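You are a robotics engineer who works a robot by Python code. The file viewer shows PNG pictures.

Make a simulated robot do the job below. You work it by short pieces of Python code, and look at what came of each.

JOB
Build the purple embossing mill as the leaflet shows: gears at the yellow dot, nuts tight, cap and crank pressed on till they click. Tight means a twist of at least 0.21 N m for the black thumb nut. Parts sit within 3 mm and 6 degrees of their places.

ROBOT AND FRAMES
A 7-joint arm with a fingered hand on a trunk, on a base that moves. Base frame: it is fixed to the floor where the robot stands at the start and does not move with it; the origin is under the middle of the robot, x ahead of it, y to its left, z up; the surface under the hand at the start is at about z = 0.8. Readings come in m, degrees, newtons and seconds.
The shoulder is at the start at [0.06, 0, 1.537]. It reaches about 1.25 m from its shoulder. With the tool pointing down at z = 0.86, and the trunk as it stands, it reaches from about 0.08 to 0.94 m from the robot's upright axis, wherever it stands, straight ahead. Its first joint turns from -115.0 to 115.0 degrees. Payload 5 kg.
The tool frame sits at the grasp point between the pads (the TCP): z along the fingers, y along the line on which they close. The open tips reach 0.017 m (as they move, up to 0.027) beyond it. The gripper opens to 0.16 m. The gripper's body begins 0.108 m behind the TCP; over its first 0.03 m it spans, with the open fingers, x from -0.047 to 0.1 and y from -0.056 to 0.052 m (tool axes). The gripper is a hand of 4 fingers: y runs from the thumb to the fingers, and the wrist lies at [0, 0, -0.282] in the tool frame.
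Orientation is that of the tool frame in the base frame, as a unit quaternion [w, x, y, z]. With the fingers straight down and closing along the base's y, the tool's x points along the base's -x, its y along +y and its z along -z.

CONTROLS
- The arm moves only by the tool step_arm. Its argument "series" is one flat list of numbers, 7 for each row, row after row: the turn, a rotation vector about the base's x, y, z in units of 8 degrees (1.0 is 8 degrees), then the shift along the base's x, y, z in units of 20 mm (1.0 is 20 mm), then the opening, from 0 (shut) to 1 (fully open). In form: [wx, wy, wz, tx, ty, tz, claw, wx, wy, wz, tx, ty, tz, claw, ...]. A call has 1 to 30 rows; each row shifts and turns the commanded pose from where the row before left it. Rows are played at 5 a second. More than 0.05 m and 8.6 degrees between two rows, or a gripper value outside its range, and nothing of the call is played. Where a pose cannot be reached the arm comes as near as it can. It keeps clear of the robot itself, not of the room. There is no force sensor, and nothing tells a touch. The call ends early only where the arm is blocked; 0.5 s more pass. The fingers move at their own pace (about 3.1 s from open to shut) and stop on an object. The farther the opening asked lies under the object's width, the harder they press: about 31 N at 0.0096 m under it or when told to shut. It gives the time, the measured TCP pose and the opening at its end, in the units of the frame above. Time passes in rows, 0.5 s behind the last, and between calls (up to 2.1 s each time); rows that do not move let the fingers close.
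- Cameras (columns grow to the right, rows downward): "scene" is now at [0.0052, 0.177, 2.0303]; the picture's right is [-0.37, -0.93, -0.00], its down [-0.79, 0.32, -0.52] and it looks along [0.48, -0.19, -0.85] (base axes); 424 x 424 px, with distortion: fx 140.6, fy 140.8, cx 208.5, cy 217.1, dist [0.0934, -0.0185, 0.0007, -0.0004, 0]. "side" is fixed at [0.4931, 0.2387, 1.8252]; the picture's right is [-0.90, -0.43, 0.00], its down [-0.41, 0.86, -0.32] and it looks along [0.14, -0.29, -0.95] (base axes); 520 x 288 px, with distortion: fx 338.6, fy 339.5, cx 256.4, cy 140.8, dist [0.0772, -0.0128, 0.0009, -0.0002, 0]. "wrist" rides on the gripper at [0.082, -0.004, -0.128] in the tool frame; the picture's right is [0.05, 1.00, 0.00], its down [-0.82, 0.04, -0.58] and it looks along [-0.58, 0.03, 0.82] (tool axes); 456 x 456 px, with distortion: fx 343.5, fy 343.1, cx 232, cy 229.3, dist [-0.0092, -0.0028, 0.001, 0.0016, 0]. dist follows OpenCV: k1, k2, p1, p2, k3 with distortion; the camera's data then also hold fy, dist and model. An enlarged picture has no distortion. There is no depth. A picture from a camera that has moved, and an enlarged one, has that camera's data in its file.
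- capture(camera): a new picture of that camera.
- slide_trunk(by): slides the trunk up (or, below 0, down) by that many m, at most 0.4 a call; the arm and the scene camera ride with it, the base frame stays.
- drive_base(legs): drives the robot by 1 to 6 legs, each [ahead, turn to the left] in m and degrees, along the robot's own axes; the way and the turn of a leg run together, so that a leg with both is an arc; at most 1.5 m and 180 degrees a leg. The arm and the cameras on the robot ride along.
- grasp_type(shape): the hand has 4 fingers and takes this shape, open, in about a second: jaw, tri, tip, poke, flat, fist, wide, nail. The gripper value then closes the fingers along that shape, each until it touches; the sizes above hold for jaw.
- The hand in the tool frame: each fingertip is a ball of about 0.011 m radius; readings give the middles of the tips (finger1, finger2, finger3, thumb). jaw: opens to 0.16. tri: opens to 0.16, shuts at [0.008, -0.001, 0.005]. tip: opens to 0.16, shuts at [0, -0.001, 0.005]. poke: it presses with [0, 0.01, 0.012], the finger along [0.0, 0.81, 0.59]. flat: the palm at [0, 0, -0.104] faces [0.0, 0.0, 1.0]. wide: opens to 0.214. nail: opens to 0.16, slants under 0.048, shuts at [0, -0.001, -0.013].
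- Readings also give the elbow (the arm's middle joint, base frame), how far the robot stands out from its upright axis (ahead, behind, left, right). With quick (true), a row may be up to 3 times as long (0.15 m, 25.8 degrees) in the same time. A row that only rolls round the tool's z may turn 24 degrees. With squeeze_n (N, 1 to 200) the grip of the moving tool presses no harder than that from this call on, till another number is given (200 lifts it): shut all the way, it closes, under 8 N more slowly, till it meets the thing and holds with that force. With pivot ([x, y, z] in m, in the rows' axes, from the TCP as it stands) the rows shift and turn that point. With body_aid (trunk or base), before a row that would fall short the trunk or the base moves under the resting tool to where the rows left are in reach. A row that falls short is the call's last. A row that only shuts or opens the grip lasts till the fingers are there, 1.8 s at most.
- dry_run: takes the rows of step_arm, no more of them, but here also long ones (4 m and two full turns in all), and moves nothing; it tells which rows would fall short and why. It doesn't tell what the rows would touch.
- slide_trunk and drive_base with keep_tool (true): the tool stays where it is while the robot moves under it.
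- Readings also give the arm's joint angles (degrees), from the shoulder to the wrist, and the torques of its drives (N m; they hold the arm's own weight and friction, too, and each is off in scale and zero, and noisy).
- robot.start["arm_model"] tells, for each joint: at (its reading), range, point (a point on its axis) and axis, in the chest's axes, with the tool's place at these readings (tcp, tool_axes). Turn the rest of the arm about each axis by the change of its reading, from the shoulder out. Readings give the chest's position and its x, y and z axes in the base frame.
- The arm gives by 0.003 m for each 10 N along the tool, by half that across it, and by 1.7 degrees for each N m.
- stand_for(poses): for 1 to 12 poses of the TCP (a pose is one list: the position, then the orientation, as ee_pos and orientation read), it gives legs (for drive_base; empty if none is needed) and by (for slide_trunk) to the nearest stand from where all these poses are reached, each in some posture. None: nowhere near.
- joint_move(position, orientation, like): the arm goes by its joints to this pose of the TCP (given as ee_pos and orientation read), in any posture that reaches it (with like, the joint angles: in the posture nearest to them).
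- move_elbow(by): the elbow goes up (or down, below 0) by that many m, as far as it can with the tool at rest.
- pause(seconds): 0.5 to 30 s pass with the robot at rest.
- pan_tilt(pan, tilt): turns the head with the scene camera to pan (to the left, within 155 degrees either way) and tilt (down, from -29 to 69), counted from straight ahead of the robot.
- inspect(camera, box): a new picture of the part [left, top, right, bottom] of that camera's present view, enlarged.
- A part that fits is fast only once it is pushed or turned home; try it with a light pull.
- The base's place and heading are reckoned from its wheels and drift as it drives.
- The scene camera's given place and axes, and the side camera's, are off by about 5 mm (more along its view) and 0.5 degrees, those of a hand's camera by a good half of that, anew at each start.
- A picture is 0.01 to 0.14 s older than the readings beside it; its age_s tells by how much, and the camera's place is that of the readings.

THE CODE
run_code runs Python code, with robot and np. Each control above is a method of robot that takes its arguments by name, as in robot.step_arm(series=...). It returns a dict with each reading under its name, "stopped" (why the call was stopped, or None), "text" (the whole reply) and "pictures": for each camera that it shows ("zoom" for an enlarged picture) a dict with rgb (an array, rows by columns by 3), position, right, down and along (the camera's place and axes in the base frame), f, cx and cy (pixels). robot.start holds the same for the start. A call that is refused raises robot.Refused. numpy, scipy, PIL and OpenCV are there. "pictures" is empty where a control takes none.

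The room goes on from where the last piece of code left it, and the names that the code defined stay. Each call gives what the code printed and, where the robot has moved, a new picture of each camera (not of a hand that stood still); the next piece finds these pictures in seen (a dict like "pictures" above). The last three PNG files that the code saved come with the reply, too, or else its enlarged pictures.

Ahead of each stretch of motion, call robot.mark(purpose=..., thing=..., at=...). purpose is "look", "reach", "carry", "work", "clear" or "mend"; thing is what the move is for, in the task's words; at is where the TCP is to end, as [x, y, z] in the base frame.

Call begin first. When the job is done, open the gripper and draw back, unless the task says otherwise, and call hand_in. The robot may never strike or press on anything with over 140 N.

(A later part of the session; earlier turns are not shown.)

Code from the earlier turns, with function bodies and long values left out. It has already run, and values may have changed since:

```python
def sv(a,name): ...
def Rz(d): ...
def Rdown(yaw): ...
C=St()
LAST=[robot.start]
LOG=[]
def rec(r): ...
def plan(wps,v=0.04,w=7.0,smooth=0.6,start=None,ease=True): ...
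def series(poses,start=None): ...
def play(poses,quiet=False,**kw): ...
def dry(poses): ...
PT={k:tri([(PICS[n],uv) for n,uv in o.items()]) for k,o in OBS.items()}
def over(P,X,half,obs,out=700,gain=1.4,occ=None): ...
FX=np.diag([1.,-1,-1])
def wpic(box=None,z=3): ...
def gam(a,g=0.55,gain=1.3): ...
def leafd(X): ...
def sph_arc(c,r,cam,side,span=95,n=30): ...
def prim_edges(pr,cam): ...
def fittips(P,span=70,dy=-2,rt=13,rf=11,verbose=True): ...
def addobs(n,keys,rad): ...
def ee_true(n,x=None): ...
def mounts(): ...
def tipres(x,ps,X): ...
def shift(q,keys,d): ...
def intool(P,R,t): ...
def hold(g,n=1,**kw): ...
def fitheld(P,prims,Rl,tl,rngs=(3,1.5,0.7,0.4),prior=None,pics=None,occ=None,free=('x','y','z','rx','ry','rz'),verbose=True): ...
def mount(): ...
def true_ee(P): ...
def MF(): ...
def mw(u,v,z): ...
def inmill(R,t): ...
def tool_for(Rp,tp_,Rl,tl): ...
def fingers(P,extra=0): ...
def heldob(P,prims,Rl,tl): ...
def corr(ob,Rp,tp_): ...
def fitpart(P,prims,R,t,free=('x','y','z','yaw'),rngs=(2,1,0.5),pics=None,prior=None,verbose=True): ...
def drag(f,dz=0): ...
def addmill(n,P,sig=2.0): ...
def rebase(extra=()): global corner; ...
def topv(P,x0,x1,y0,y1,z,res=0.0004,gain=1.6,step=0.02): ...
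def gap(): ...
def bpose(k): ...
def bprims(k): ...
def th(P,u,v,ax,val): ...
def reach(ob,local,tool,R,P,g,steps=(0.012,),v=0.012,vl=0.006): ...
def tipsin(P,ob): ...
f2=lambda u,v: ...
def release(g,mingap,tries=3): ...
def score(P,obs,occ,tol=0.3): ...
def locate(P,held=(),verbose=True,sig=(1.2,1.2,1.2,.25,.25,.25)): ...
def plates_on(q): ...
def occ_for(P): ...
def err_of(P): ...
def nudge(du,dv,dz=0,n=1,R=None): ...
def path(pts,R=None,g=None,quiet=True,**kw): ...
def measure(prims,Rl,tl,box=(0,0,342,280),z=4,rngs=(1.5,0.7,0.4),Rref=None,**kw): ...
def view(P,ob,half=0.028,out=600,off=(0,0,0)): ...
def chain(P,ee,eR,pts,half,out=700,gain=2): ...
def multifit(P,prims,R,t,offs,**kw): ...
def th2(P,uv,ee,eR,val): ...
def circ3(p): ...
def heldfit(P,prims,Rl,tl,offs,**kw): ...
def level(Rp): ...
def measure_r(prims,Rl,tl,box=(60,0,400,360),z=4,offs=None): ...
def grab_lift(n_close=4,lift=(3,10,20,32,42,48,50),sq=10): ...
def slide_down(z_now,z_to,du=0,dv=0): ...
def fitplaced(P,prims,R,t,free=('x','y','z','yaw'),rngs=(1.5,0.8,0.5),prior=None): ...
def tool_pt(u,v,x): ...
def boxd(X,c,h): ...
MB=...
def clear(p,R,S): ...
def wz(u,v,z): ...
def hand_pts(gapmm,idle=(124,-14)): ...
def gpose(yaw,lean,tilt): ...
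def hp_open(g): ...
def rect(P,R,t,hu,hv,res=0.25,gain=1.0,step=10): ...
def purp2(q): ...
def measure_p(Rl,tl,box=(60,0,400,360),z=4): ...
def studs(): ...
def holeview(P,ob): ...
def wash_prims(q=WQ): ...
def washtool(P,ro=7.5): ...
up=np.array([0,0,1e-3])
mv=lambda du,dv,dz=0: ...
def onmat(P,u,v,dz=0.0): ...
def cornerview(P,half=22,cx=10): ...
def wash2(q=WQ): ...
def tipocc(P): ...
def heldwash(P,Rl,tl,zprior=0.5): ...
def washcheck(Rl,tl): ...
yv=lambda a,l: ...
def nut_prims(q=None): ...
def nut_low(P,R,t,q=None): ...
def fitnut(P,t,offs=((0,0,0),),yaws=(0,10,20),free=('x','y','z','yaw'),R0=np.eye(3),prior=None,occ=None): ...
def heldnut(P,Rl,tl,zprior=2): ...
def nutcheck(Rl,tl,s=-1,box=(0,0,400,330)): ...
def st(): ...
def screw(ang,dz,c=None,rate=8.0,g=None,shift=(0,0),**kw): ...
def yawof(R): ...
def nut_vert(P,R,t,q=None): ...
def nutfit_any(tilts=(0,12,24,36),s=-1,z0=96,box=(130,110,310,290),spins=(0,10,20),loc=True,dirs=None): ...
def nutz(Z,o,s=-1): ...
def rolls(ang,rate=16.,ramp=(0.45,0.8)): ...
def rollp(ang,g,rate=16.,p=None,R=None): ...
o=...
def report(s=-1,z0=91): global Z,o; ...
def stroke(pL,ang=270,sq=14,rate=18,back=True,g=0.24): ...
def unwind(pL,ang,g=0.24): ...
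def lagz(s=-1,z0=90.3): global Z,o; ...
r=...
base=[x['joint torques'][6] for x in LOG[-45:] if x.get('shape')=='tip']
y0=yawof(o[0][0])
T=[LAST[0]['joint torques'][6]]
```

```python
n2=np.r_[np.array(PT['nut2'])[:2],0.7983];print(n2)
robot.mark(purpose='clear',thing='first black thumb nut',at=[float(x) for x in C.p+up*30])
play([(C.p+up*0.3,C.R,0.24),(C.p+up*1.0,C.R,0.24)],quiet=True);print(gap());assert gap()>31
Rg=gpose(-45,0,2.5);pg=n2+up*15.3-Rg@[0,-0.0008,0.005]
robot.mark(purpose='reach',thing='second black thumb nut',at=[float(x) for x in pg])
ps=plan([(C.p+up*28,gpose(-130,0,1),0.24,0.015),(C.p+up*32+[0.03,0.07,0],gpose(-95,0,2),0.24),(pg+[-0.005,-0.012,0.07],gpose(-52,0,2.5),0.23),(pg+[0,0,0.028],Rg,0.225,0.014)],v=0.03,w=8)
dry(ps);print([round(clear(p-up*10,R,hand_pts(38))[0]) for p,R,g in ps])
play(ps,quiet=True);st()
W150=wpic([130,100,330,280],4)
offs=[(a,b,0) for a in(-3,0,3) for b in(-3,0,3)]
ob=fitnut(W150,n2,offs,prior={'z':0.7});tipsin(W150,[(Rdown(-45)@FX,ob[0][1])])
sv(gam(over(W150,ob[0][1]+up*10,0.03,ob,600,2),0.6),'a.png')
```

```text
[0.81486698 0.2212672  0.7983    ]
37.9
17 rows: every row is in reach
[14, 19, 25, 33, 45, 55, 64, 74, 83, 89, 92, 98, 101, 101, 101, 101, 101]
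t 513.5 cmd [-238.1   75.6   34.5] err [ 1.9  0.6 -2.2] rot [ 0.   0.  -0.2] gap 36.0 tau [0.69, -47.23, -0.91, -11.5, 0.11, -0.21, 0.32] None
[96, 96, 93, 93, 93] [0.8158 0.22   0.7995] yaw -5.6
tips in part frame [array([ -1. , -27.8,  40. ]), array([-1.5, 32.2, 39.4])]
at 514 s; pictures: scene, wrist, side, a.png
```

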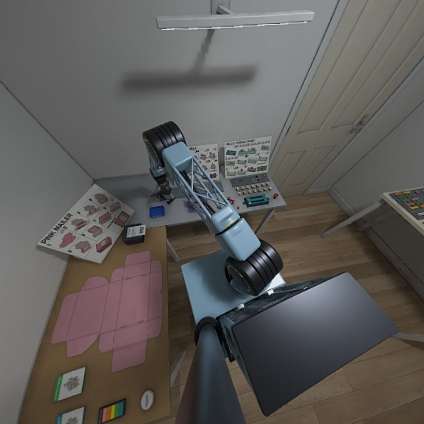

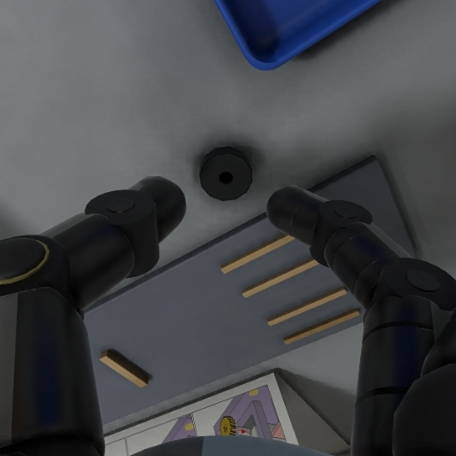

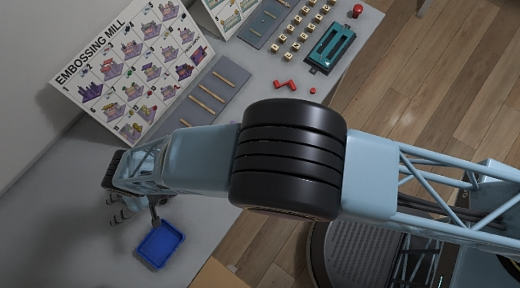

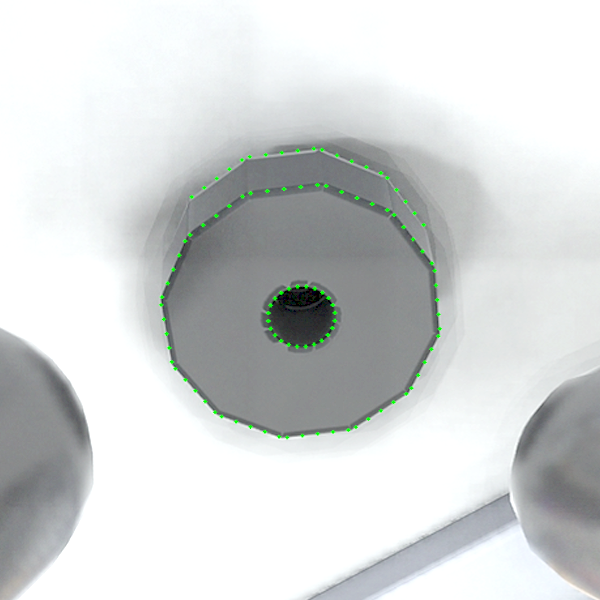

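```python
Rg=gpose(-35.6,0,2.5)
reach(ob,[0,0,14.3],[0,-0.8,5.0],Rg,W150,0.215);st()
Rl=Rg.T@ob[0][0];tl=np.array([0,-0.8,5.0])-Rl@[0,0,14.3]
robot.mark(purpose='carry',thing='second black thumb nut',at=[float(x) for x in mw(55.15,-19.25,118)])
grab_lift(n_close=3,lift=(2,7,16,28,40,48),sq=10)
W151=wpic([160,140,300,280],5)
Rl,tl,ob=heldnut(W151,Rl,tl);tipsin(W151,[(Rdown(-35.6)@FX,ob[0][1])])
sv(gam(over(W151,ob[0][1]+up*10,0.025,ob,600,2),0.6),'a.png')
sR=mw(55.15,-19.25,108)
print(robot.dry_run(series=series([(sR+up*60,Rdown(30),0.2),(sR+up*20,Rdown(88),0.2),(sR,Rdown(88),0.2)]+[(sR,Rdown(a),0.2) for a in (45,0,-45,-90,-135,-180,-220,-245,-260,-272)]))['text'][:600])
```

```text
t 514.9 stop None pos [0.8156, 0.2212, 0.8199] err mm [ 0.2 -2.6 -1.2] rot err [-0.14  0.24  0.07] grip 0.0343
 tips [[0.0302, 0.1242, -0.0146], [0.0, 0.0266, 0.0061], [-0.0297, 0.1249, -0.0149], [0.0001, -0.03, 0.0043]] 
 q [-16.2, 66.2, -0.6, 77.9, 3.7, 34.3, -41.5] tau [-0.53, -44.98, -0.47, -10.84, 0.15, -0.27, 0.19] chest z 1.2877
t 514.9 cmd [-240.2   75.3    9. ] err [ 2.6  0.7 -1.2] rot [-0.1  0.2  0.1] gap 32.6 tau [-0.53, -44.98, -0.47, -10.84, 0.15, -0.27, 0.19] None
t 517.9 stop None pos [0.8158, 0.2226, 0.8676] err mm [ 0.4 -1.2 -1.5] rot err [-0.17  0.13  0.07] grip 0.0255
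 tips [[0.0303, 0.1023, 0.0015], [-0.001, 0.0224, 0.0065], [-0.0299, 0.1016, 0.0012], [-0.0004, -0.0254, 0.0037]] 
 q [-16.9, 61.8, -1.6, 80.2, 5.1, 36.3, -42.3] tau [1.73, -47.06, -0.9, -12.76, -0.03, -0.12, 0.28] chest z 1.2872
[79, 79, 78, 77, 77, 70] nut in tool [ 0.93 -0.54 19.6 ] axis in tool [-0.015  0.058 -0.998] axis in world [0.022 0.005 1.   ]
tips in part frame [array([ -1.9, -22.4,  14. ]), array([-1.4, 25.5, 14.8])]
every row is in reach
fingertips at the last pose, as now bent (base frame): [[0.57, -0.079, 0.918], [0.651, -0.052, 0.912], [0.572, -0.019, 0.918], [0.698, -0.053, 0.914]]
at 518 s; pictures: scene, wrist, side, a.png
```

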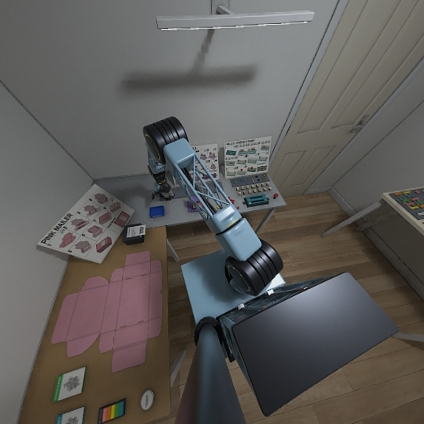

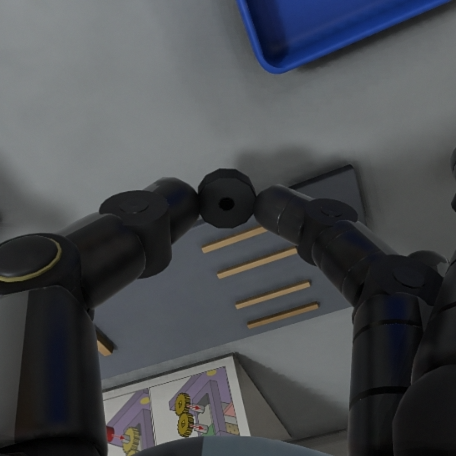

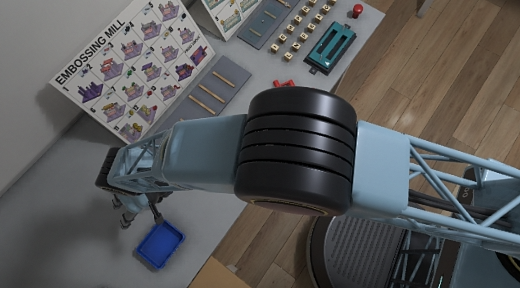

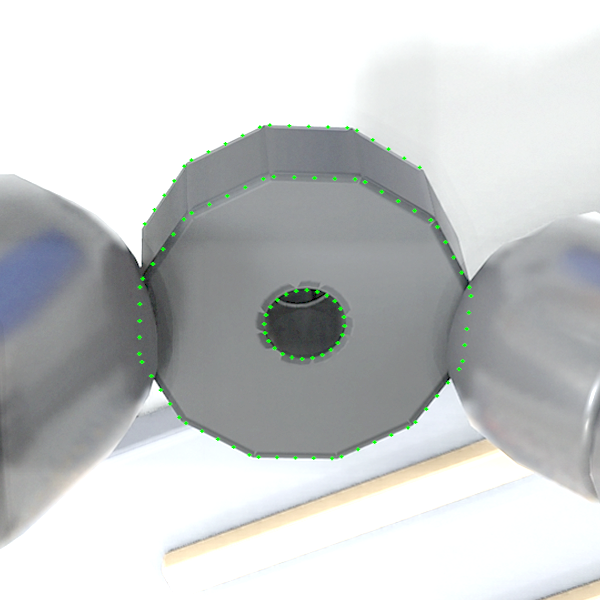

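```python
RT=gpose(85,0,2.8)
pT=mw(55.15-1.2,-19.25-0.7,98.3+6)-RT@tl/1000;print(pT)
ps=plan([(C.p+[-0.012,-0.02,0.075],gpose(-15,0,2.6),0),(mw(-60,15,152),gpose(35,0,2.7),0),(pT+[0.01,0.025,0.022],gpose(80,0,2.8),0),(pT+[0,0,0.009],RT,0,0.012),(pT,RT,0,0.006)],v=0.03,w=7.5)
MB.append(((0,0,84.1),(63.1,26.8,4.1)));MB.append(((-55.15,19.25,96),(14,14,7)))
dry(ps);print([round(clear(p,R,hand_pts(22,(95,4)))[0]) for p,R,g in ps]);play(ps,quiet=True);st()
Rl,tl,ob=nutcheck(Rl,tl,s=1)
```

```text
[ 0.6722258  -0.04907175  0.93602354]
22 rows: every row is in reach
[98, 97, 100, 95, 80, 61, 44, 31, 28, 30, 31, 33, 38, 42, 41, 40, 35, 28, 23, 18, 16, 16]
t 522.7 cmd [ 53.  -19.6 123.9] err [ 2.5  1.4 -2.8] rot [ 0.1  0.  -0.2] gap 23.8 tau [-0.44, -37.42, 5.87, -8.32, 0.1, 0.15, 0.28] None
[81, 81, 79, 79, 77, 75] nut in tool [ 0.37 -0.96 21.05] axis in tool [-0.009  0.1   -0.995] axis in world [-0.048  0.01   0.999]
nut rel. stud [ 1.56  2.16 99.78] axis in mill [-0.002 -0.05   0.999] arm err [ 3.42  2.61 -3.06]
at 523 s; pictures: scene, wrist, side, a.png
```

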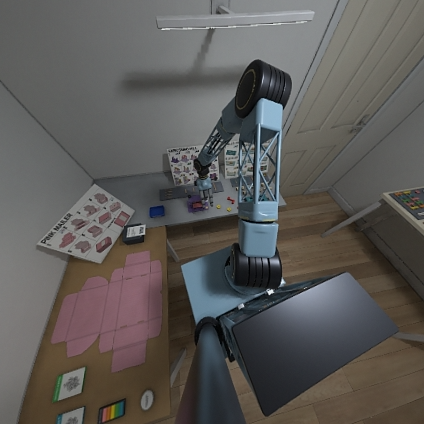

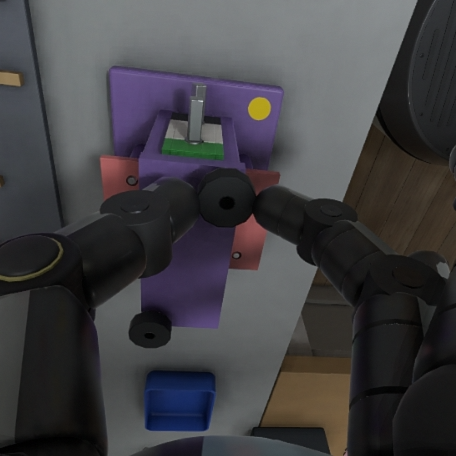

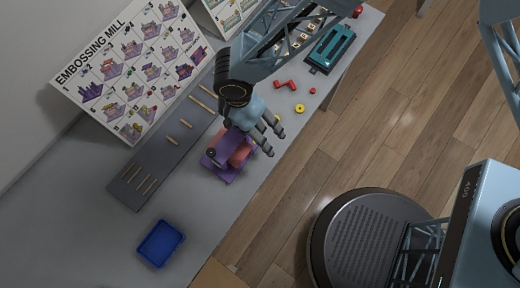

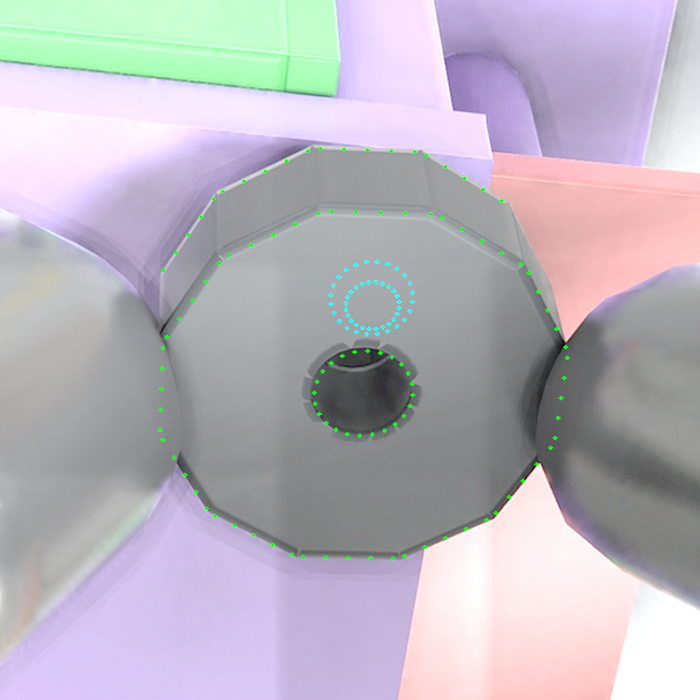

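```python
cN=C.p+C.R@tl/1000;RT=gpose(85,0,4.3)
pT=cN+mv(-1.5,-2.0,0)-RT@tl/1000
play([(0.5*(C.p+pT)+up*0.3,gpose(85,0,3.6),0),(pT,RT,0)],quiet=True);st()
Rl,tl,ob=nutcheck(Rl,tl,s=1)
```

```text
t 523.6 cmd [ 51.4 -21.1 123.9] err [ 1.   0.9 -2.2] rot [ 0.  -0.2 -0.2] gap 23.8 tau [0.98, -37.54, 6.2, -8.86, 0.17, 0.27, 0.15] None
[81, 81, 81, 81, 80, 78] nut in tool [ 0.45 -1.   20.93] axis in tool [-0.008  0.103 -0.995] axis in world [-0.029  0.011  1.   ]
nut rel. stud [ -1.16  -0.41 100.05] axis in mill [-0.006 -0.031  0.999] arm err [ 2.06  1.89 -2.9 ]
at 524 s; pictures: scene, wrist, side, a.png
```

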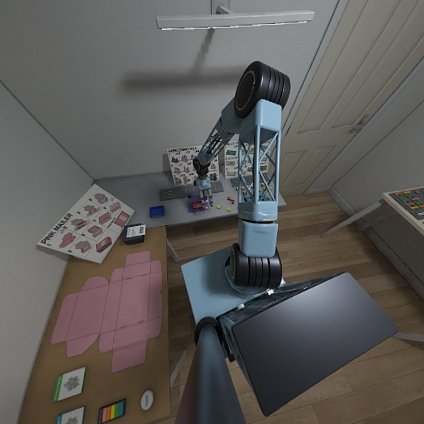

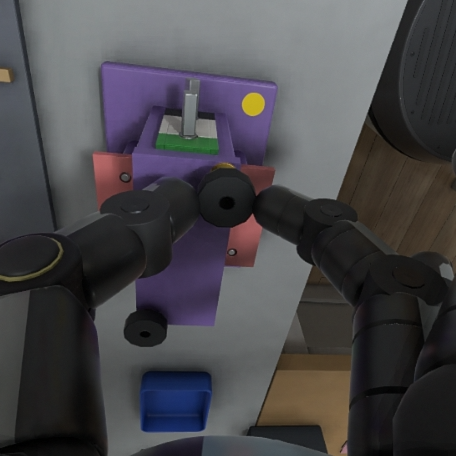

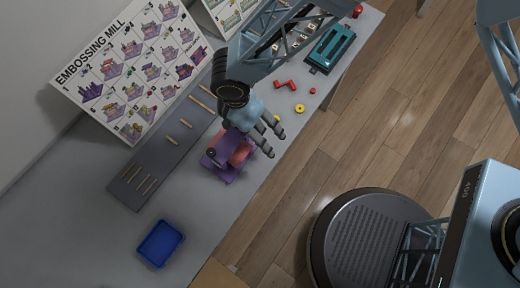

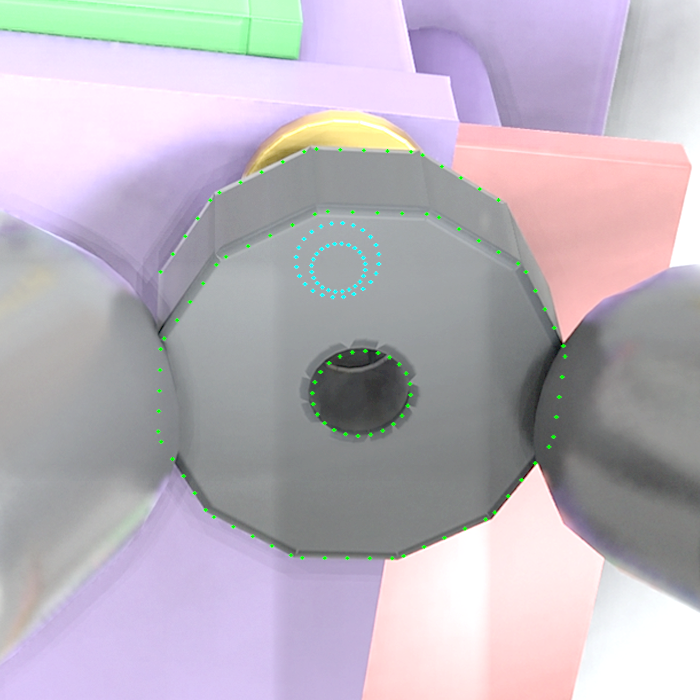

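```python
path([(0.4,0.2,-1.5),(0.5,0.2,-3.2)]);st()
Rl,tl,ob=nutcheck(Rl,tl,s=1)
```

```text
t 524.2 cmd [ 51.9 -20.9 120.7] err [ 2.   1.2 -2.8] rot [ 0.  -0.2 -0.2] gap 23.8 tau [0.51, -36.92, 5.65, -8.49, 0.01, 0.23, 0.23] None
[81, 81, 79, 77, 77, 76] nut in tool [ 0.52 -1.04 21.19] axis in tool [-0.023  0.104 -0.994] axis in world [-0.03   0.025  0.999]
nut rel. stud [-0.14 -0.18 97.01] axis in mill [-0.02  -0.034  0.999] arm err [ 2.52  1.89 -2.48]
at 524 s; pictures: scene, wrist, side, a.png
```

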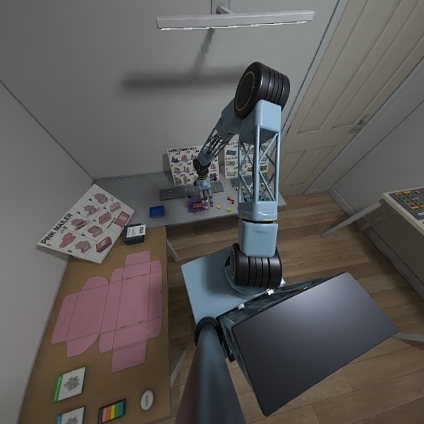

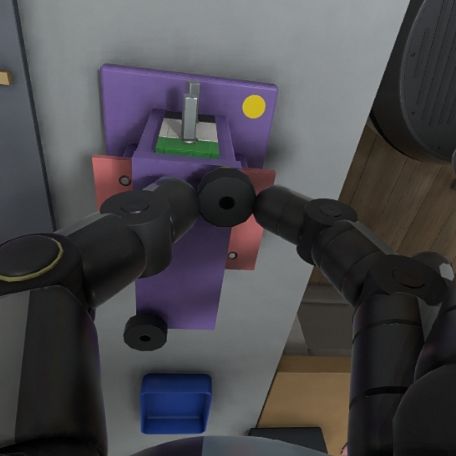

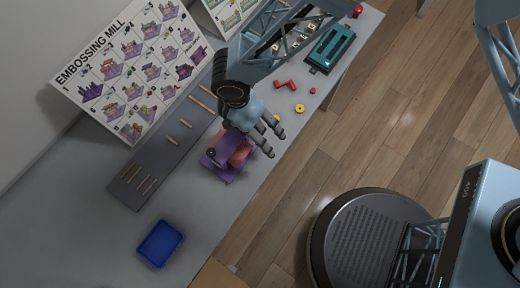

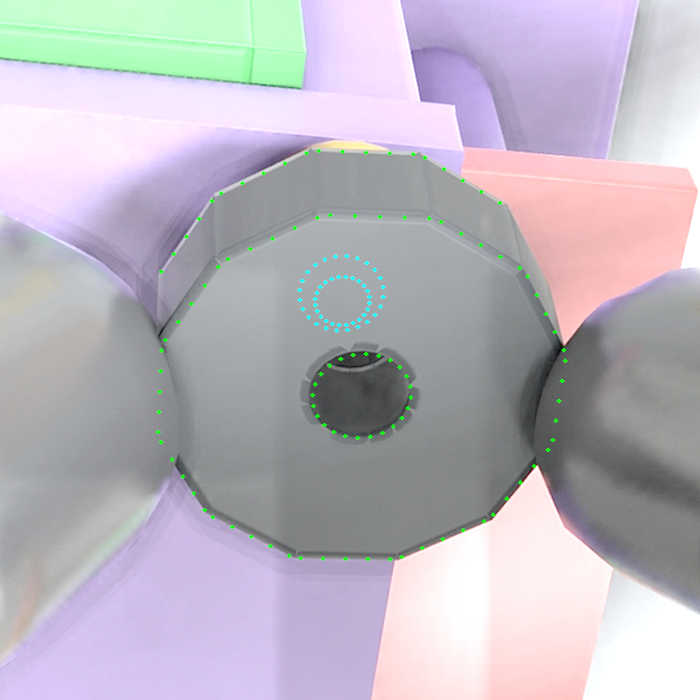

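```python
path([(0,0,-1.2)]);st()
Rl,tl,ob=nutcheck(Rl,tl,s=1)
```

```text
t 524.7 cmd [ 51.9 -20.9 119.5] err [ 2.5  2.4 -1.3] rot [ 0.  -0.2 -0.2] gap 23.8 tau [0.43, -37.25, 5.7, -8.47, 0.05, 0.26, 0.22] None
[80, 78, 78, 78, 78, 77] nut in tool [ 0.68 -0.92 20.77] axis in tool [-0.02   0.094 -0.995] axis in world [-0.019  0.021  1.   ]
nut rel. stud [ 0.14 -0.12 96.07] axis in mill [-0.018 -0.023  1.   ] arm err [ 2.63  2.04 -2.65]
at 525 s; pictures: scene, wrist, side, a.png
```

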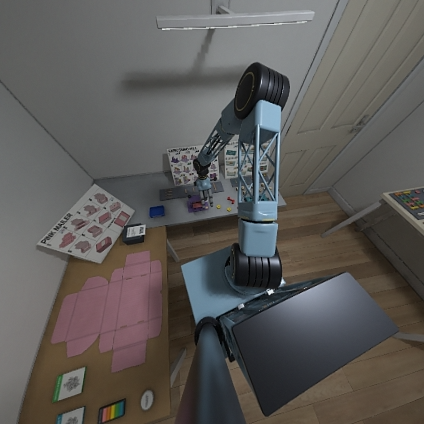

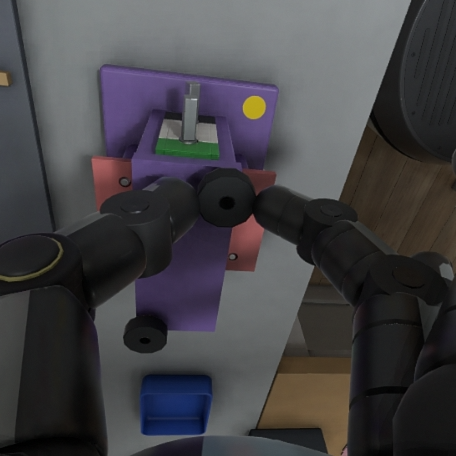

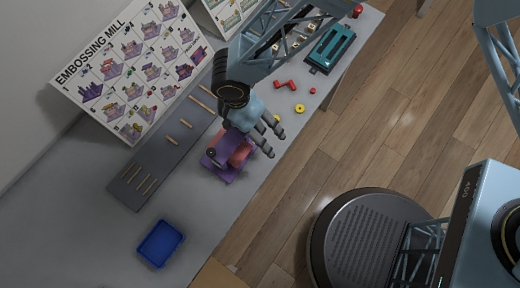

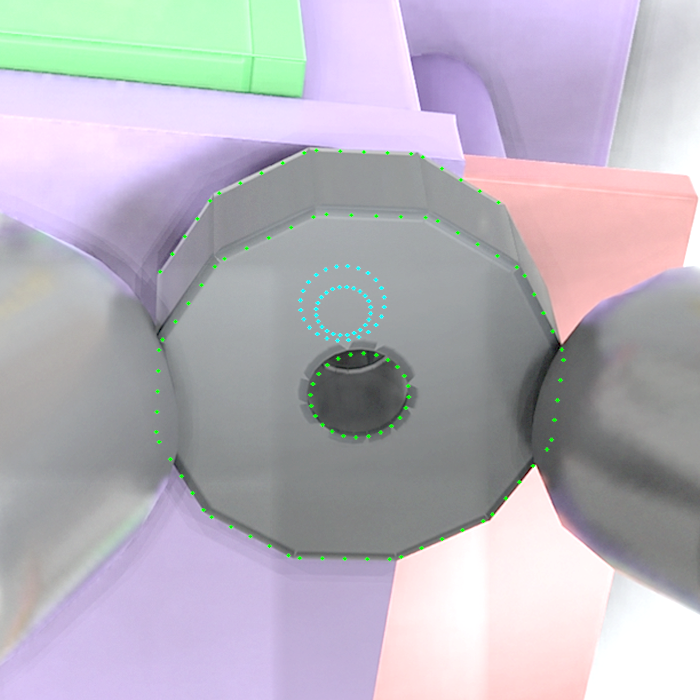

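```python
path([(0,0,-1.2)]);st()
Rl,tl,ob=nutcheck(Rl,tl,s=1)
```

```text
t 525.1 cmd [ 51.9 -20.9 118.3] err [ 2.4  0.6 -2.6] rot [ 0.  -0.2 -0.2] gap 23.8 tau [0.98, -37.53, 6.29, -8.39, 0.01, 0.09, 0.22] None
[81, 81, 78, 77, 77, 77] nut in tool [ 0.76 -1.02 20.77] axis in tool [-0.021  0.102 -0.995] axis in world [-0.027  0.023  0.999]
nut rel. stud [ 0.27  0.11 94.93] axis in mill [-0.019 -0.031  0.999] arm err [ 2.68  2.17 -2.58]
at 525 s; pictures: scene, wrist, side, a.png
```

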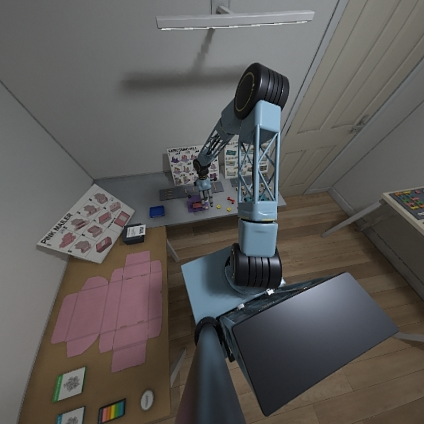

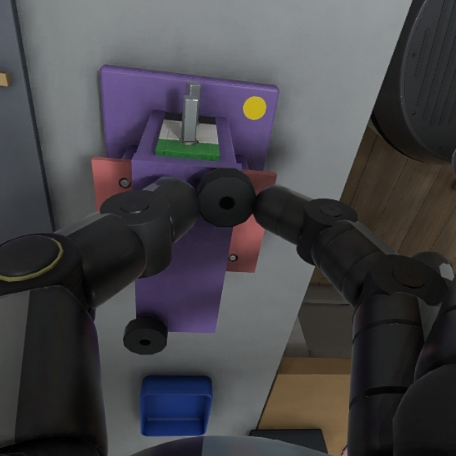

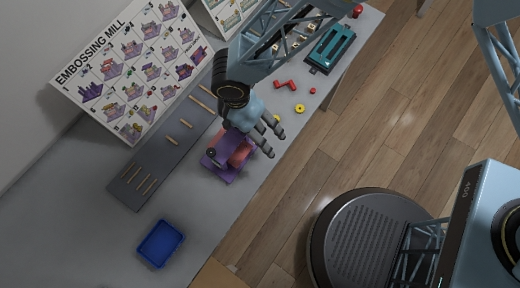

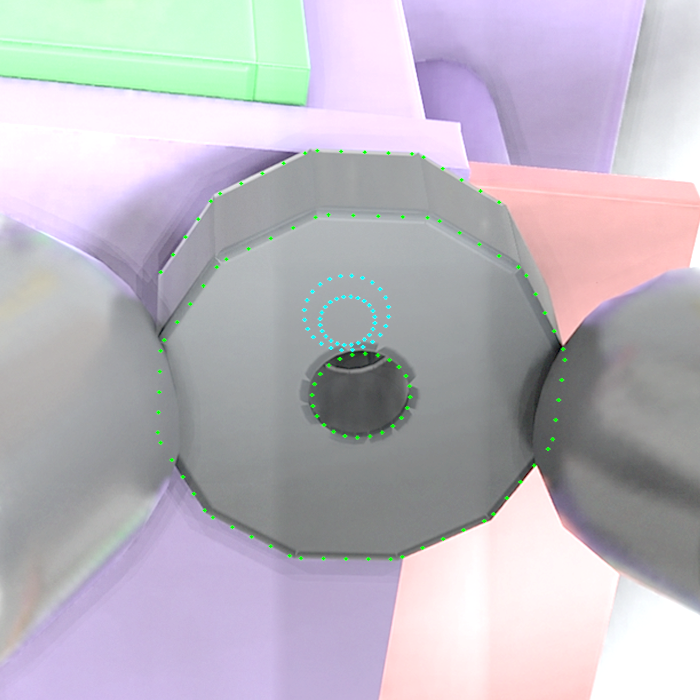

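```python
robot.mark(purpose='reach',thing='second black thumb nut (grip for turning)',at=[float(x) for x in mw(53,-20.5,111.5)])
play([(C.p,C.R,0.22)],quiet=True);print(gap())
rec(robot.grasp_type(shape='jaw'));C.g=1
Rg=gpose(85,0,0.0);pA=mw(55.15-2.4,-19.25-1.7,116)
ps=plan([(pA,Rg,0.24)],v=0.004,w=0.6)
ps=[(p,R,0.24) for p,R,g in ps];print(len(ps))
play(ps,quiet=True);st()
if gap()>45: hold(0.24,2,quiet=True);st()
print(LAST[0]['fingertips'])
report(s=1,z0=93.5)
```

```text
34.4
10
t 530.1 cmd [ 52.7 -21.  116. ] err [ 1.4  1.4 -0.7] rot [-0.1  0.1 -0.3] gap 42.2 tau [0.45, -36.69, 5.61, -8.35, 0.06, -0.03, 0.26] None
[[0.0302, 0.0304, 0.0063], [0.0007, 0.0289, 0.0053], [-0.0298, 0.029, 0.0064], [-0.0003, -0.0373, 0.0036]]
94 t in tool [-0.   0.2 20. ] axis in tool [-0.018  0.02  -1.   ] tilt 1.6 rel stud [ 0.1  0.3 93.6]
94 t in tool [ 0.1  0.2 19.9] axis in tool [-0.024  0.019 -1.   ] tilt 1.9 rel stud [ 0.2  0.3 93.6]
79 t in tool [-0.2  0.2 20.2] axis in tool [-0.01   0.018 -1.   ] tilt 1.3 rel stud [-0.   0.3 93.3]
TCP in mill [ 55.2 -18.8 113.5] arm err [ 2.47  2.16 -2.49]
tips in part frame [array([-28.3,  -1.8,  15.2]), array([37.8,  1.1, 15.6])]
[(91, np.float64(93.53)), (91, np.float64(93.53)), (91, np.float64(93.55))]
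nut yaw in tool -1.9 hand yaw 85.0
at 530 s; pictures: scene, wrist, side, a.png
```

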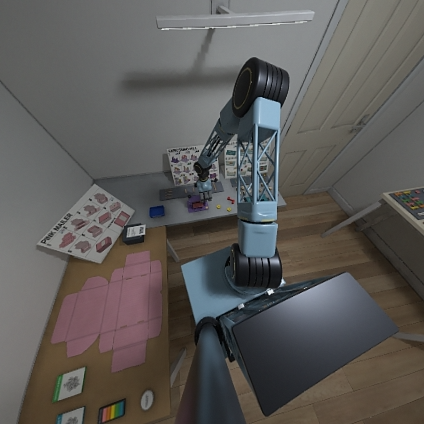

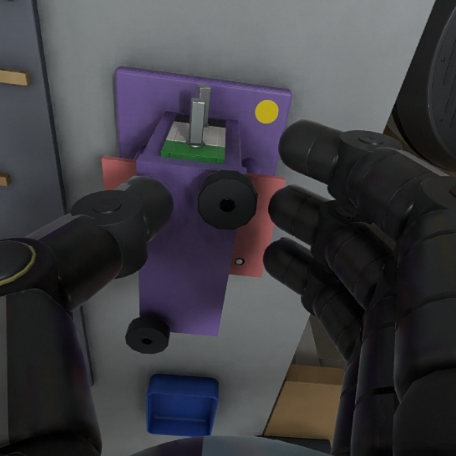

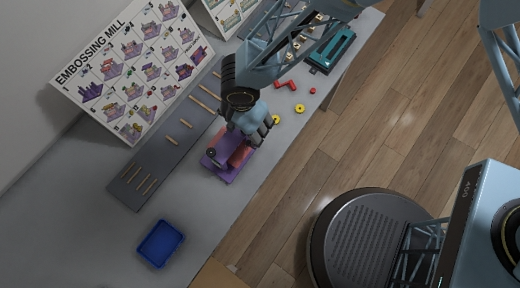

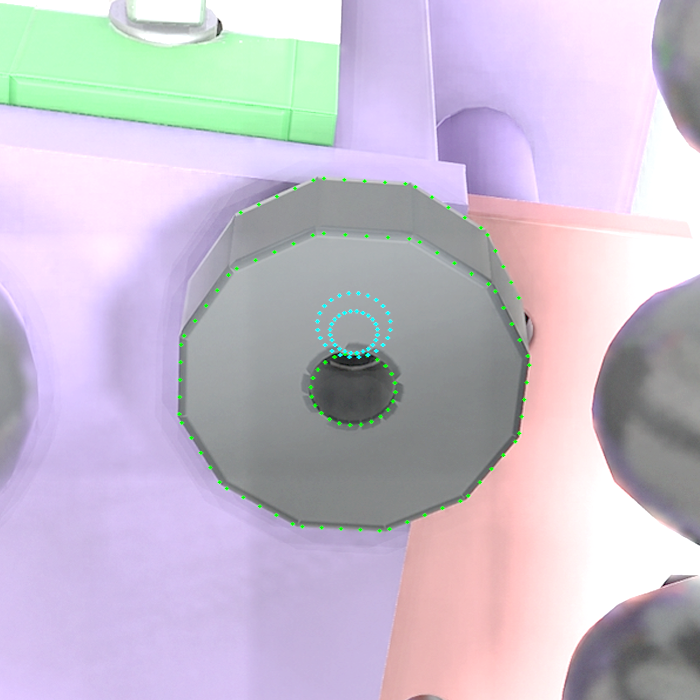

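```python
Rg=gpose(83.1,0,0.0);pL=mw(55.15-2.2,-19.25-1.6,113.0)
play([(0.5*(C.p+pL),Rg,0.21),(pL,Rg,0.1),(pL,Rg,0),(pL,Rg,0)],quiet=True,squeeze_n=14);st();print(LAST[0]['fingertips'])
robot.mark(purpose='work',thing='second black thumb nut',at=[float(x) for x in mw(53,-21,110.5)])
p1=pL-up*1.0
ps=[(pL-up*f,Rg@Rz(a),0) for f,a in((0.25,4),(0.5,12),(0.75,20),(1.0,28))]
R1=ps[-1][1]
ps+=[(p1,R1@Rz(a),0) for a in np.cumsum([12,15]+[18]*15+[16,9,5])]
print(yawof(ps[-1][1])-360);dry(ps)
play(ps,quiet=True);st();print(LAST[0]['fingertips']);lag=lagz(s=1,z0=92.5)
```

```text
t 531.7 cmd [ 52.9 -20.9 113. ] err [ 0.8  1.5 -2. ] rot [-0.2  0.   0.3] gap 25.6 tau [0.29, -36.78, 5.16, -8.77, 0.11, -0.04, 0.31] None
[[0.0302, 0.0145, 0.0058], [0.0002, 0.0237, 0.0059], [-0.0302, 0.0134, 0.006], [-0.0004, -0.0259, 0.0041]]
-271.9
24 rows: every row is in reach
t 537.1 cmd [ 53.  -20.8 112. ] err [ 1.6  2.  -1.1] rot [ 0.1 -0.1 -0.4] gap 19.9 tau [1.46, -35.87, -11.58, -2.97, -0.79, 1.11, 0.3] None
[[0.0306, 0.0019, 0.0039], [0.0001, 0.023, 0.0059], [-0.0305, 0.0021, 0.003], [0.0002, -0.0209, 0.0042]]
locate scores [298, 297, 297] TCP-read [ 1.19 -1.01 -0.62] rot [ 0.04 -0.14  0.22]
score 62 nut [ 0.1   0.11 92.73] lag -10.3 hand yaw 88.1 TCPz 110.3 tips [ 0.1 23.   5.9] [  0.2 -20.9   4.2] tau7 0.3
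at 537 s; pictures: scene, wrist, side, a.png
```

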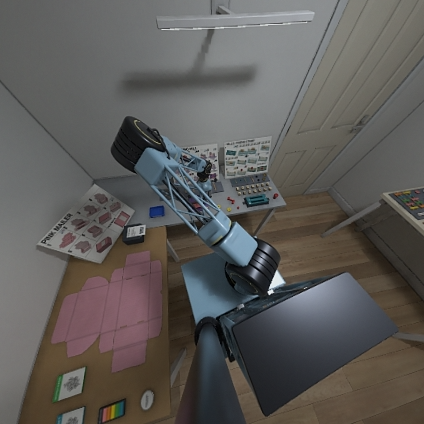

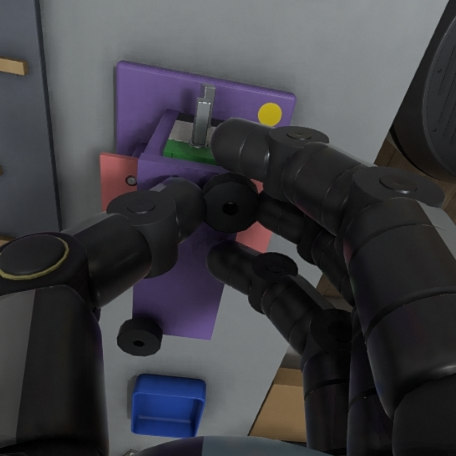

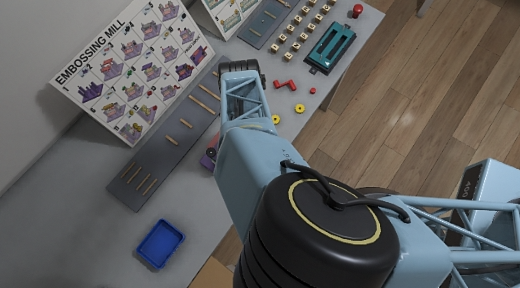

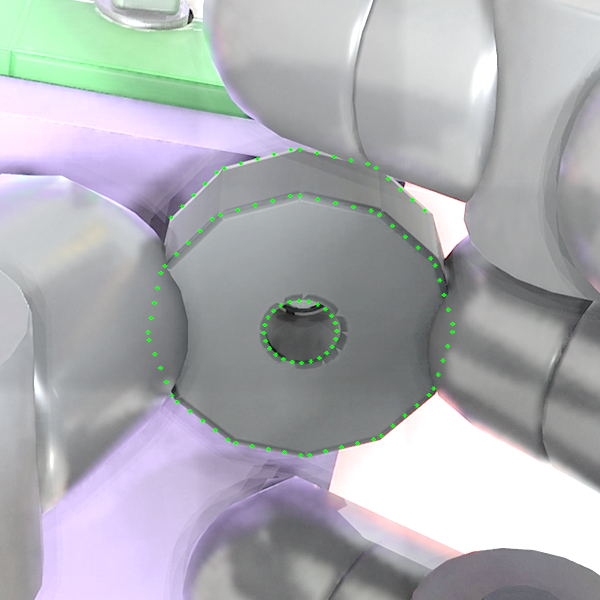

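```python
def back_to(pL,lag,yend,g=0.24,rate=22):
    """open and roll back to a start square to the flats"""
    y0=yend+lag
    while y0+30<=90.5:y0+=30
    play([(pL+up*0.6,C.R,g),(pL+up*1.5,C.R,g)],quiet=True);assert gap()>30,gap()
    ps=rollp(-(y0-yend),g,rate);play(ps,quiet=True);return y0
y0=back_to(p1,lag,-271.9);st();print(y0)
pL=mw(55.15-2.2,-19.25-1.6,111.8)
play([(pL,C.R,0.13)]*2,quiet=True,squeeze_n=200);st();print(LAST[0]['fingertips'])
play(rollp(y0+272,0.13,19),quiet=True);st();print(LAST[0]['fingertips']);lag=lagz(s=1,z0=91.7)
```

```text
t 543.1 cmd [ 52.9 -20.9 113.5] err [ 1.9 -0.3 -1.9] rot [-0.3 -0.1  0. ] gap 38.4 tau [0.28, -36.56, 4.67, -8.93, 0.14, 0.03, 0.19] None
77.81504499355344
t 544.0 cmd [ 52.9 -20.8 111.8] err [ 2.4  0.8 -3.3] rot [-0.3 -0.2 -0.4] gap 24.5 tau [0.22, -36.78, 4.92, -8.0, -0.04, 0.14, 0.17] None
[[0.0297, 0.022, 0.0063], [0.0003, 0.0232, 0.0067], [-0.0297, 0.0232, 0.0056], [0.0001, -0.0253, 0.0039]]
t 548.6 cmd [ 52.9 -20.8 111.8] err [ 1.   0.9 -1.6] rot [ 0.1 -0.1 -0.4] gap 21.7 tau [-0.79, -35.92, -10.33, -5.13, 0.04, 0.57, 0.35] None
[[0.0301, 0.0182, 0.0068], [-0.0004, 0.0219, 0.0067], [-0.0293, 0.0192, 0.0053], [0.0004, -0.0238, 0.004]]
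locate scores [456, 454, 451] TCP-read [ 1.29 -1.13 -0.58] rot [-0.   -0.04  0.01]
score 76 nut [-0.15  0.05 91.52] lag 3.4 hand yaw 88.0 TCPz 109.6 tips [-0.4 21.9  6.7] [  0.4 -23.8   4. ] tau7 0.35
at 549 s; pictures: scene, wrist, side, a.png
```

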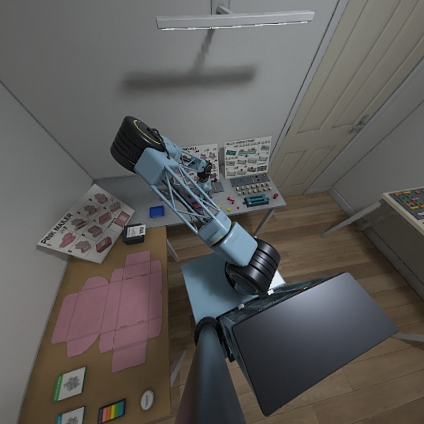

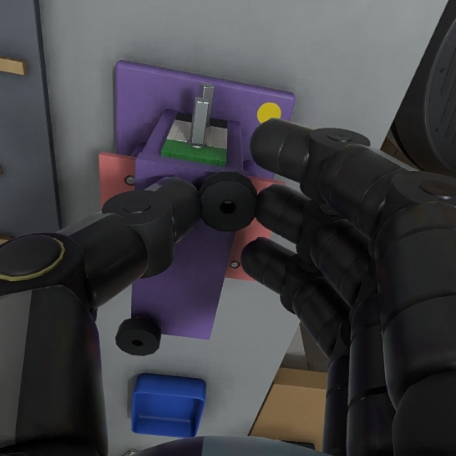

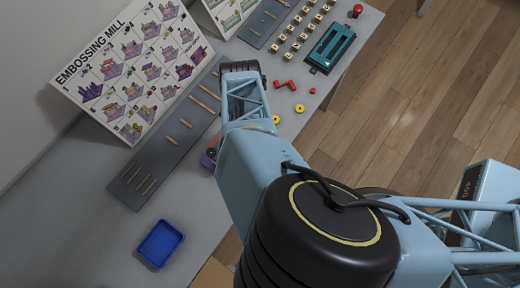

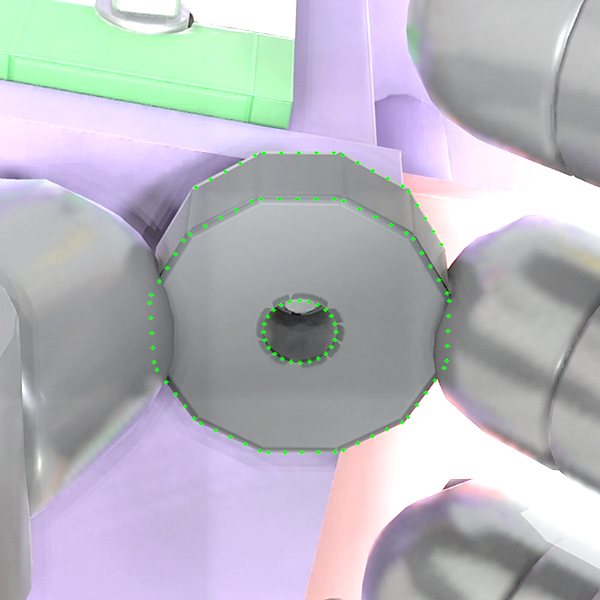

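```python
def back_to(pL,lag,yend,g=0.24,rate=22,ymax=95):
    y0=yend+lag
    while y0+30<=ymax:y0+=30
    play([(pL+up*0.6,C.R,g),(pL+up*1.5,C.R,g)],quiet=True);assert gap()>30,gap()
    ps=rollp(-(y0-yend),g,rate);play(ps,quiet=True);return y0
for zc,z0 in((111.0,90.5),(110.5,89.6)):
    y0=back_to(pL,lag,-272);print(y0)
    pL=mw(55.15-2.2,-19.25-1.3,zc)
    play([(pL,C.R,0.125)]*2,quiet=True);st()
    play(rollp(y0+272,0.125,19),quiet=True);st();lag=lagz(s=1,z0=z0)
    if abs(lag)>6: break
```

```text
91.383836206637
t 555.4 cmd [ 52.9 -20.6 111. ] err [ 0.8  2.6 -2.6] rot [ 0.1 -0.1 -0.4] gap 24.3 tau [0.82, -36.36, 5.37, -8.39, 0.03, 0.21, 0.13] None
t 560.2 cmd [ 52.9 -20.6 111. ] err [ 1.   1.6 -0.9] rot [ 0.2  0.1 -0.8] gap 21.8 tau [1.41, -34.7, -12.9, -4.04, -0.6, 0.22, 0.16] None
locate scores [451, 451, 450] TCP-read [ 0.5  -1.56 -1.34] rot [ 0.05 -0.02  0.1 ]
score 74 nut [-0.07  0.05 90.56] lag 4.2 hand yaw 88.0 TCPz 108.7 tips [ 0.2 22.8  5.9] [  0.2 -23.    4.1] tau7 0.16
92.2125751093048
t 567.1 cmd [ 52.9 -20.5 110.5] err [ 1.6 -0.1 -1.5] rot [ 0.   0.  -0.6] gap 23.6 tau [0.0, -36.03, 4.62, -8.35, 0.04, 0.26, 0.19] None
t 571.9 cmd [ 52.9 -20.5 110.5] err [ 2.8  0.7 -0.6] rot [ 0.   0.2 -0.4] gap 23.5 tau [0.28, -36.0, -12.01, -6.22, 0.12, 0.2, 0.24] None
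locate scores [458, 457, 457] TCP-read [ 1.62  0.45 -1.22] rot [-0.11 -0.05  0.05]
score 78 nut [-0.33  0.02 89.31] lag -12.7 hand yaw 88.0 TCPz 108.7 tips [-0.6 23.2  6.4] [  1.  -24.3   4. ] tau7 0.24
at 572 s; pictures: scene, wrist, side, a.png
```

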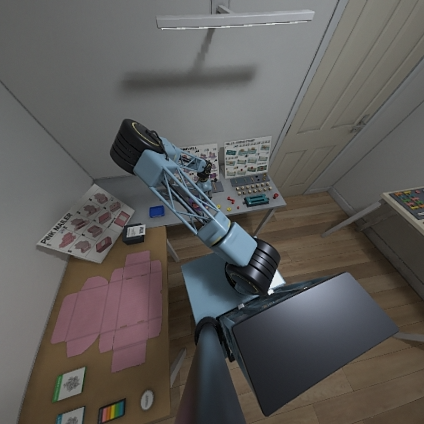

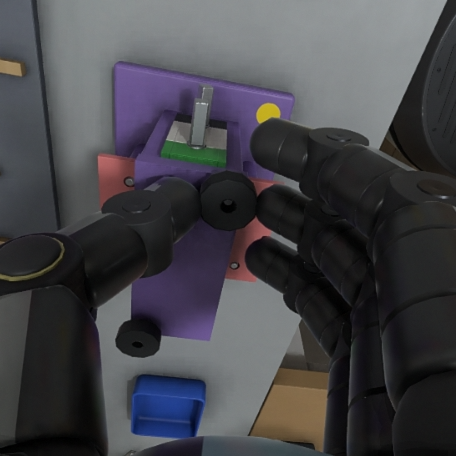

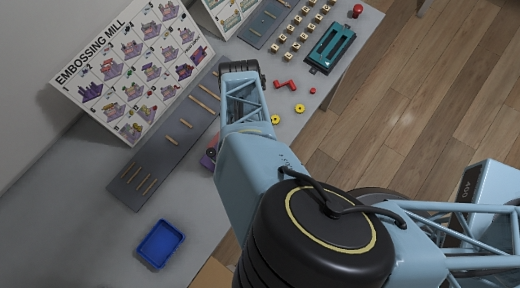

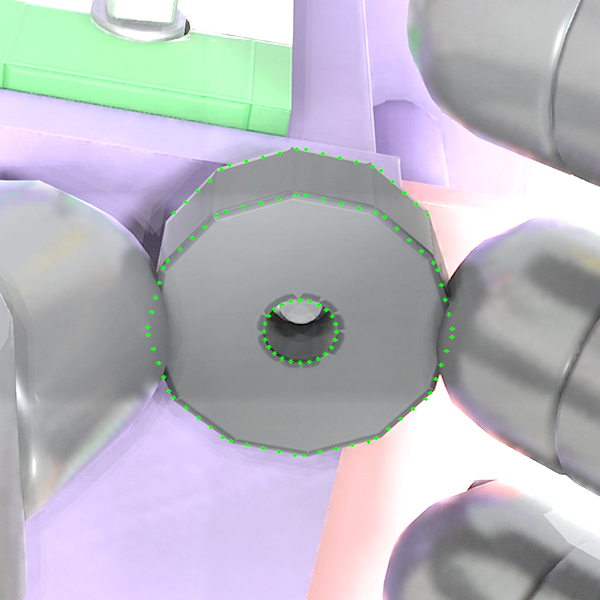

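```python
y0=back_to(pL,lag,-272,ymax=-85);print(y0)
pL=mw(55.15-2.0,-19.25-1.2,110.0)
play([(pL,C.R,0.09)]*2,quiet=True);st();lag0=lagz(s=1,z0=89.3)
for k in range(4):
    play(rollp(40 if k<2 else 25,0.09,13),quiet=True);st();lag=lagz(s=1,z0=89.1)
    if abs(lag-lag0)>2.5 or LAST[0]['joint torques'][6]>0.45:break
```

```text
-104.69033472782513
t 577.1 cmd [ 53.1 -20.5 110. ] err [ 0.4  1.6 -2. ] rot [-0.5  0.1 -0.4] gap 19.2 tau [-0.07, -37.72, -5.08, -9.81, 0.08, -0.69, 0.17] None
locate scores [155, 153, 153] TCP-read [-0.24  0.2  -1.25] rot [-0.02  0.17  0.16]
score 65 nut [-0.72  0.5  90.02] lag 3.8 hand yaw -104.7 TCPz 106.7 tips [ 0.1 21.8  6. ] [  0.5 -21.4   3.6] tau7 0.17
t 578.7 cmd [ 53.1 -20.5 110. ] err [ 0.4  1.3 -1.7] rot [-0.   0.1 -0.1] gap 18.2 tau [2.39, -36.03, -9.66, -8.33, -0.12, -0.72, 0.15] None
locate scores [141, 140, 140] TCP-read [-0.11  0.75 -1.25] rot [-0.47  0.16  0.33]
score 69 nut [-1.04  0.62 90.12] lag 13.6 hand yaw -144.7 TCPz 107.0 tips [ 0.4 22.2  7.3] [ -0.6 -20.    3.5] tau7 0.15
at 579 s; pictures: scene, wrist, side, a.png
```

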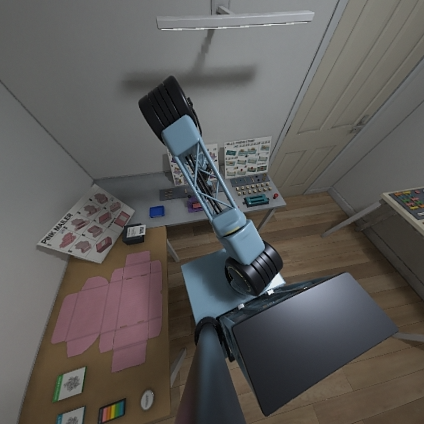

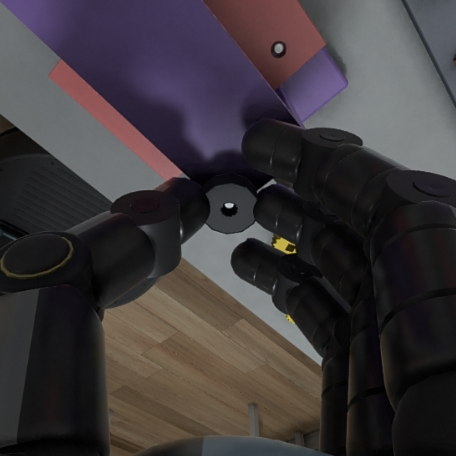

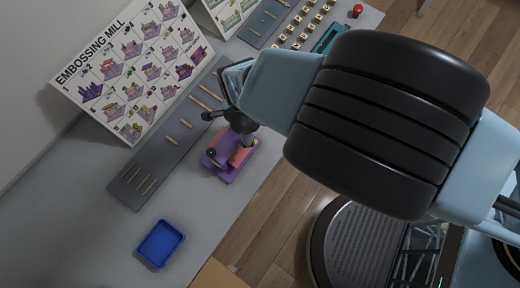

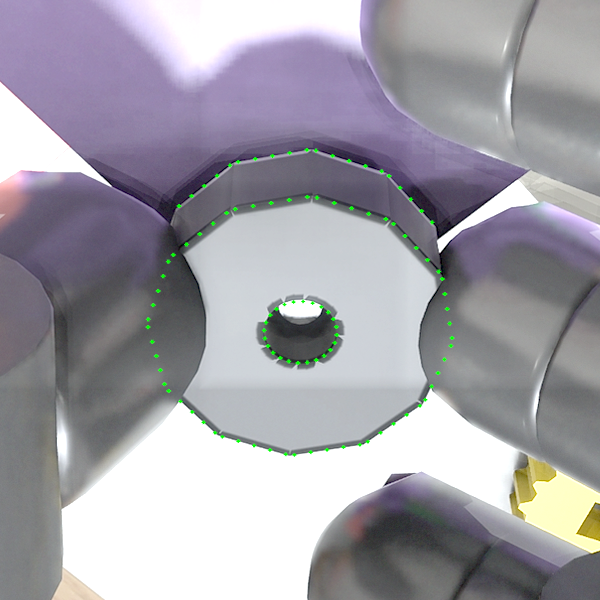

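```python
def tighten(a,g,s=1,n=1):
    global lag
    y0=yawof(o[0][0])
    play([(C.p,C.R@Rz(x),g) for x in rolls(a,9,(0.6,))],quiet=True);st()
    T=[LAST[0]['joint torques'][6]]+[rec(robot.pause(seconds=0.5))['joint torques'][6] for i in range(n)]
    lag=lagz(s=s,z0=89.1);print('twist',np.round(np.array(T)-0.217,2),'nut turned by',round((y0-yawof(o[0][0])+4)%30-4,1),'of',a)
tighten(20,0.09)
```

```text
t 580.0 cmd [ 53.1 -20.5 110. ] err [ 1.3  0.2 -0.7] rot [ 0.1  0.  -0.5] gap 16.0 tau [3.04, -36.23, -9.37, -8.52, -0.11, -0.8, 0.18] None
locate scores [158, 158, 157] TCP-read [ 1.61  0.63 -1.52] rot [0.1  0.01 0.18]
score 66 nut [-0.12  0.63 89.82] lag -7.6 hand yaw -164.7 TCPz 107.8 tips [-0.2 20.1  5.9] [  0.7 -19.5   3.9] tau7 0.16
twist [-0.04 -0.06] nut turned by 11.4 of 20
at 581 s; pictures: scene, wrist, side, a.png
```

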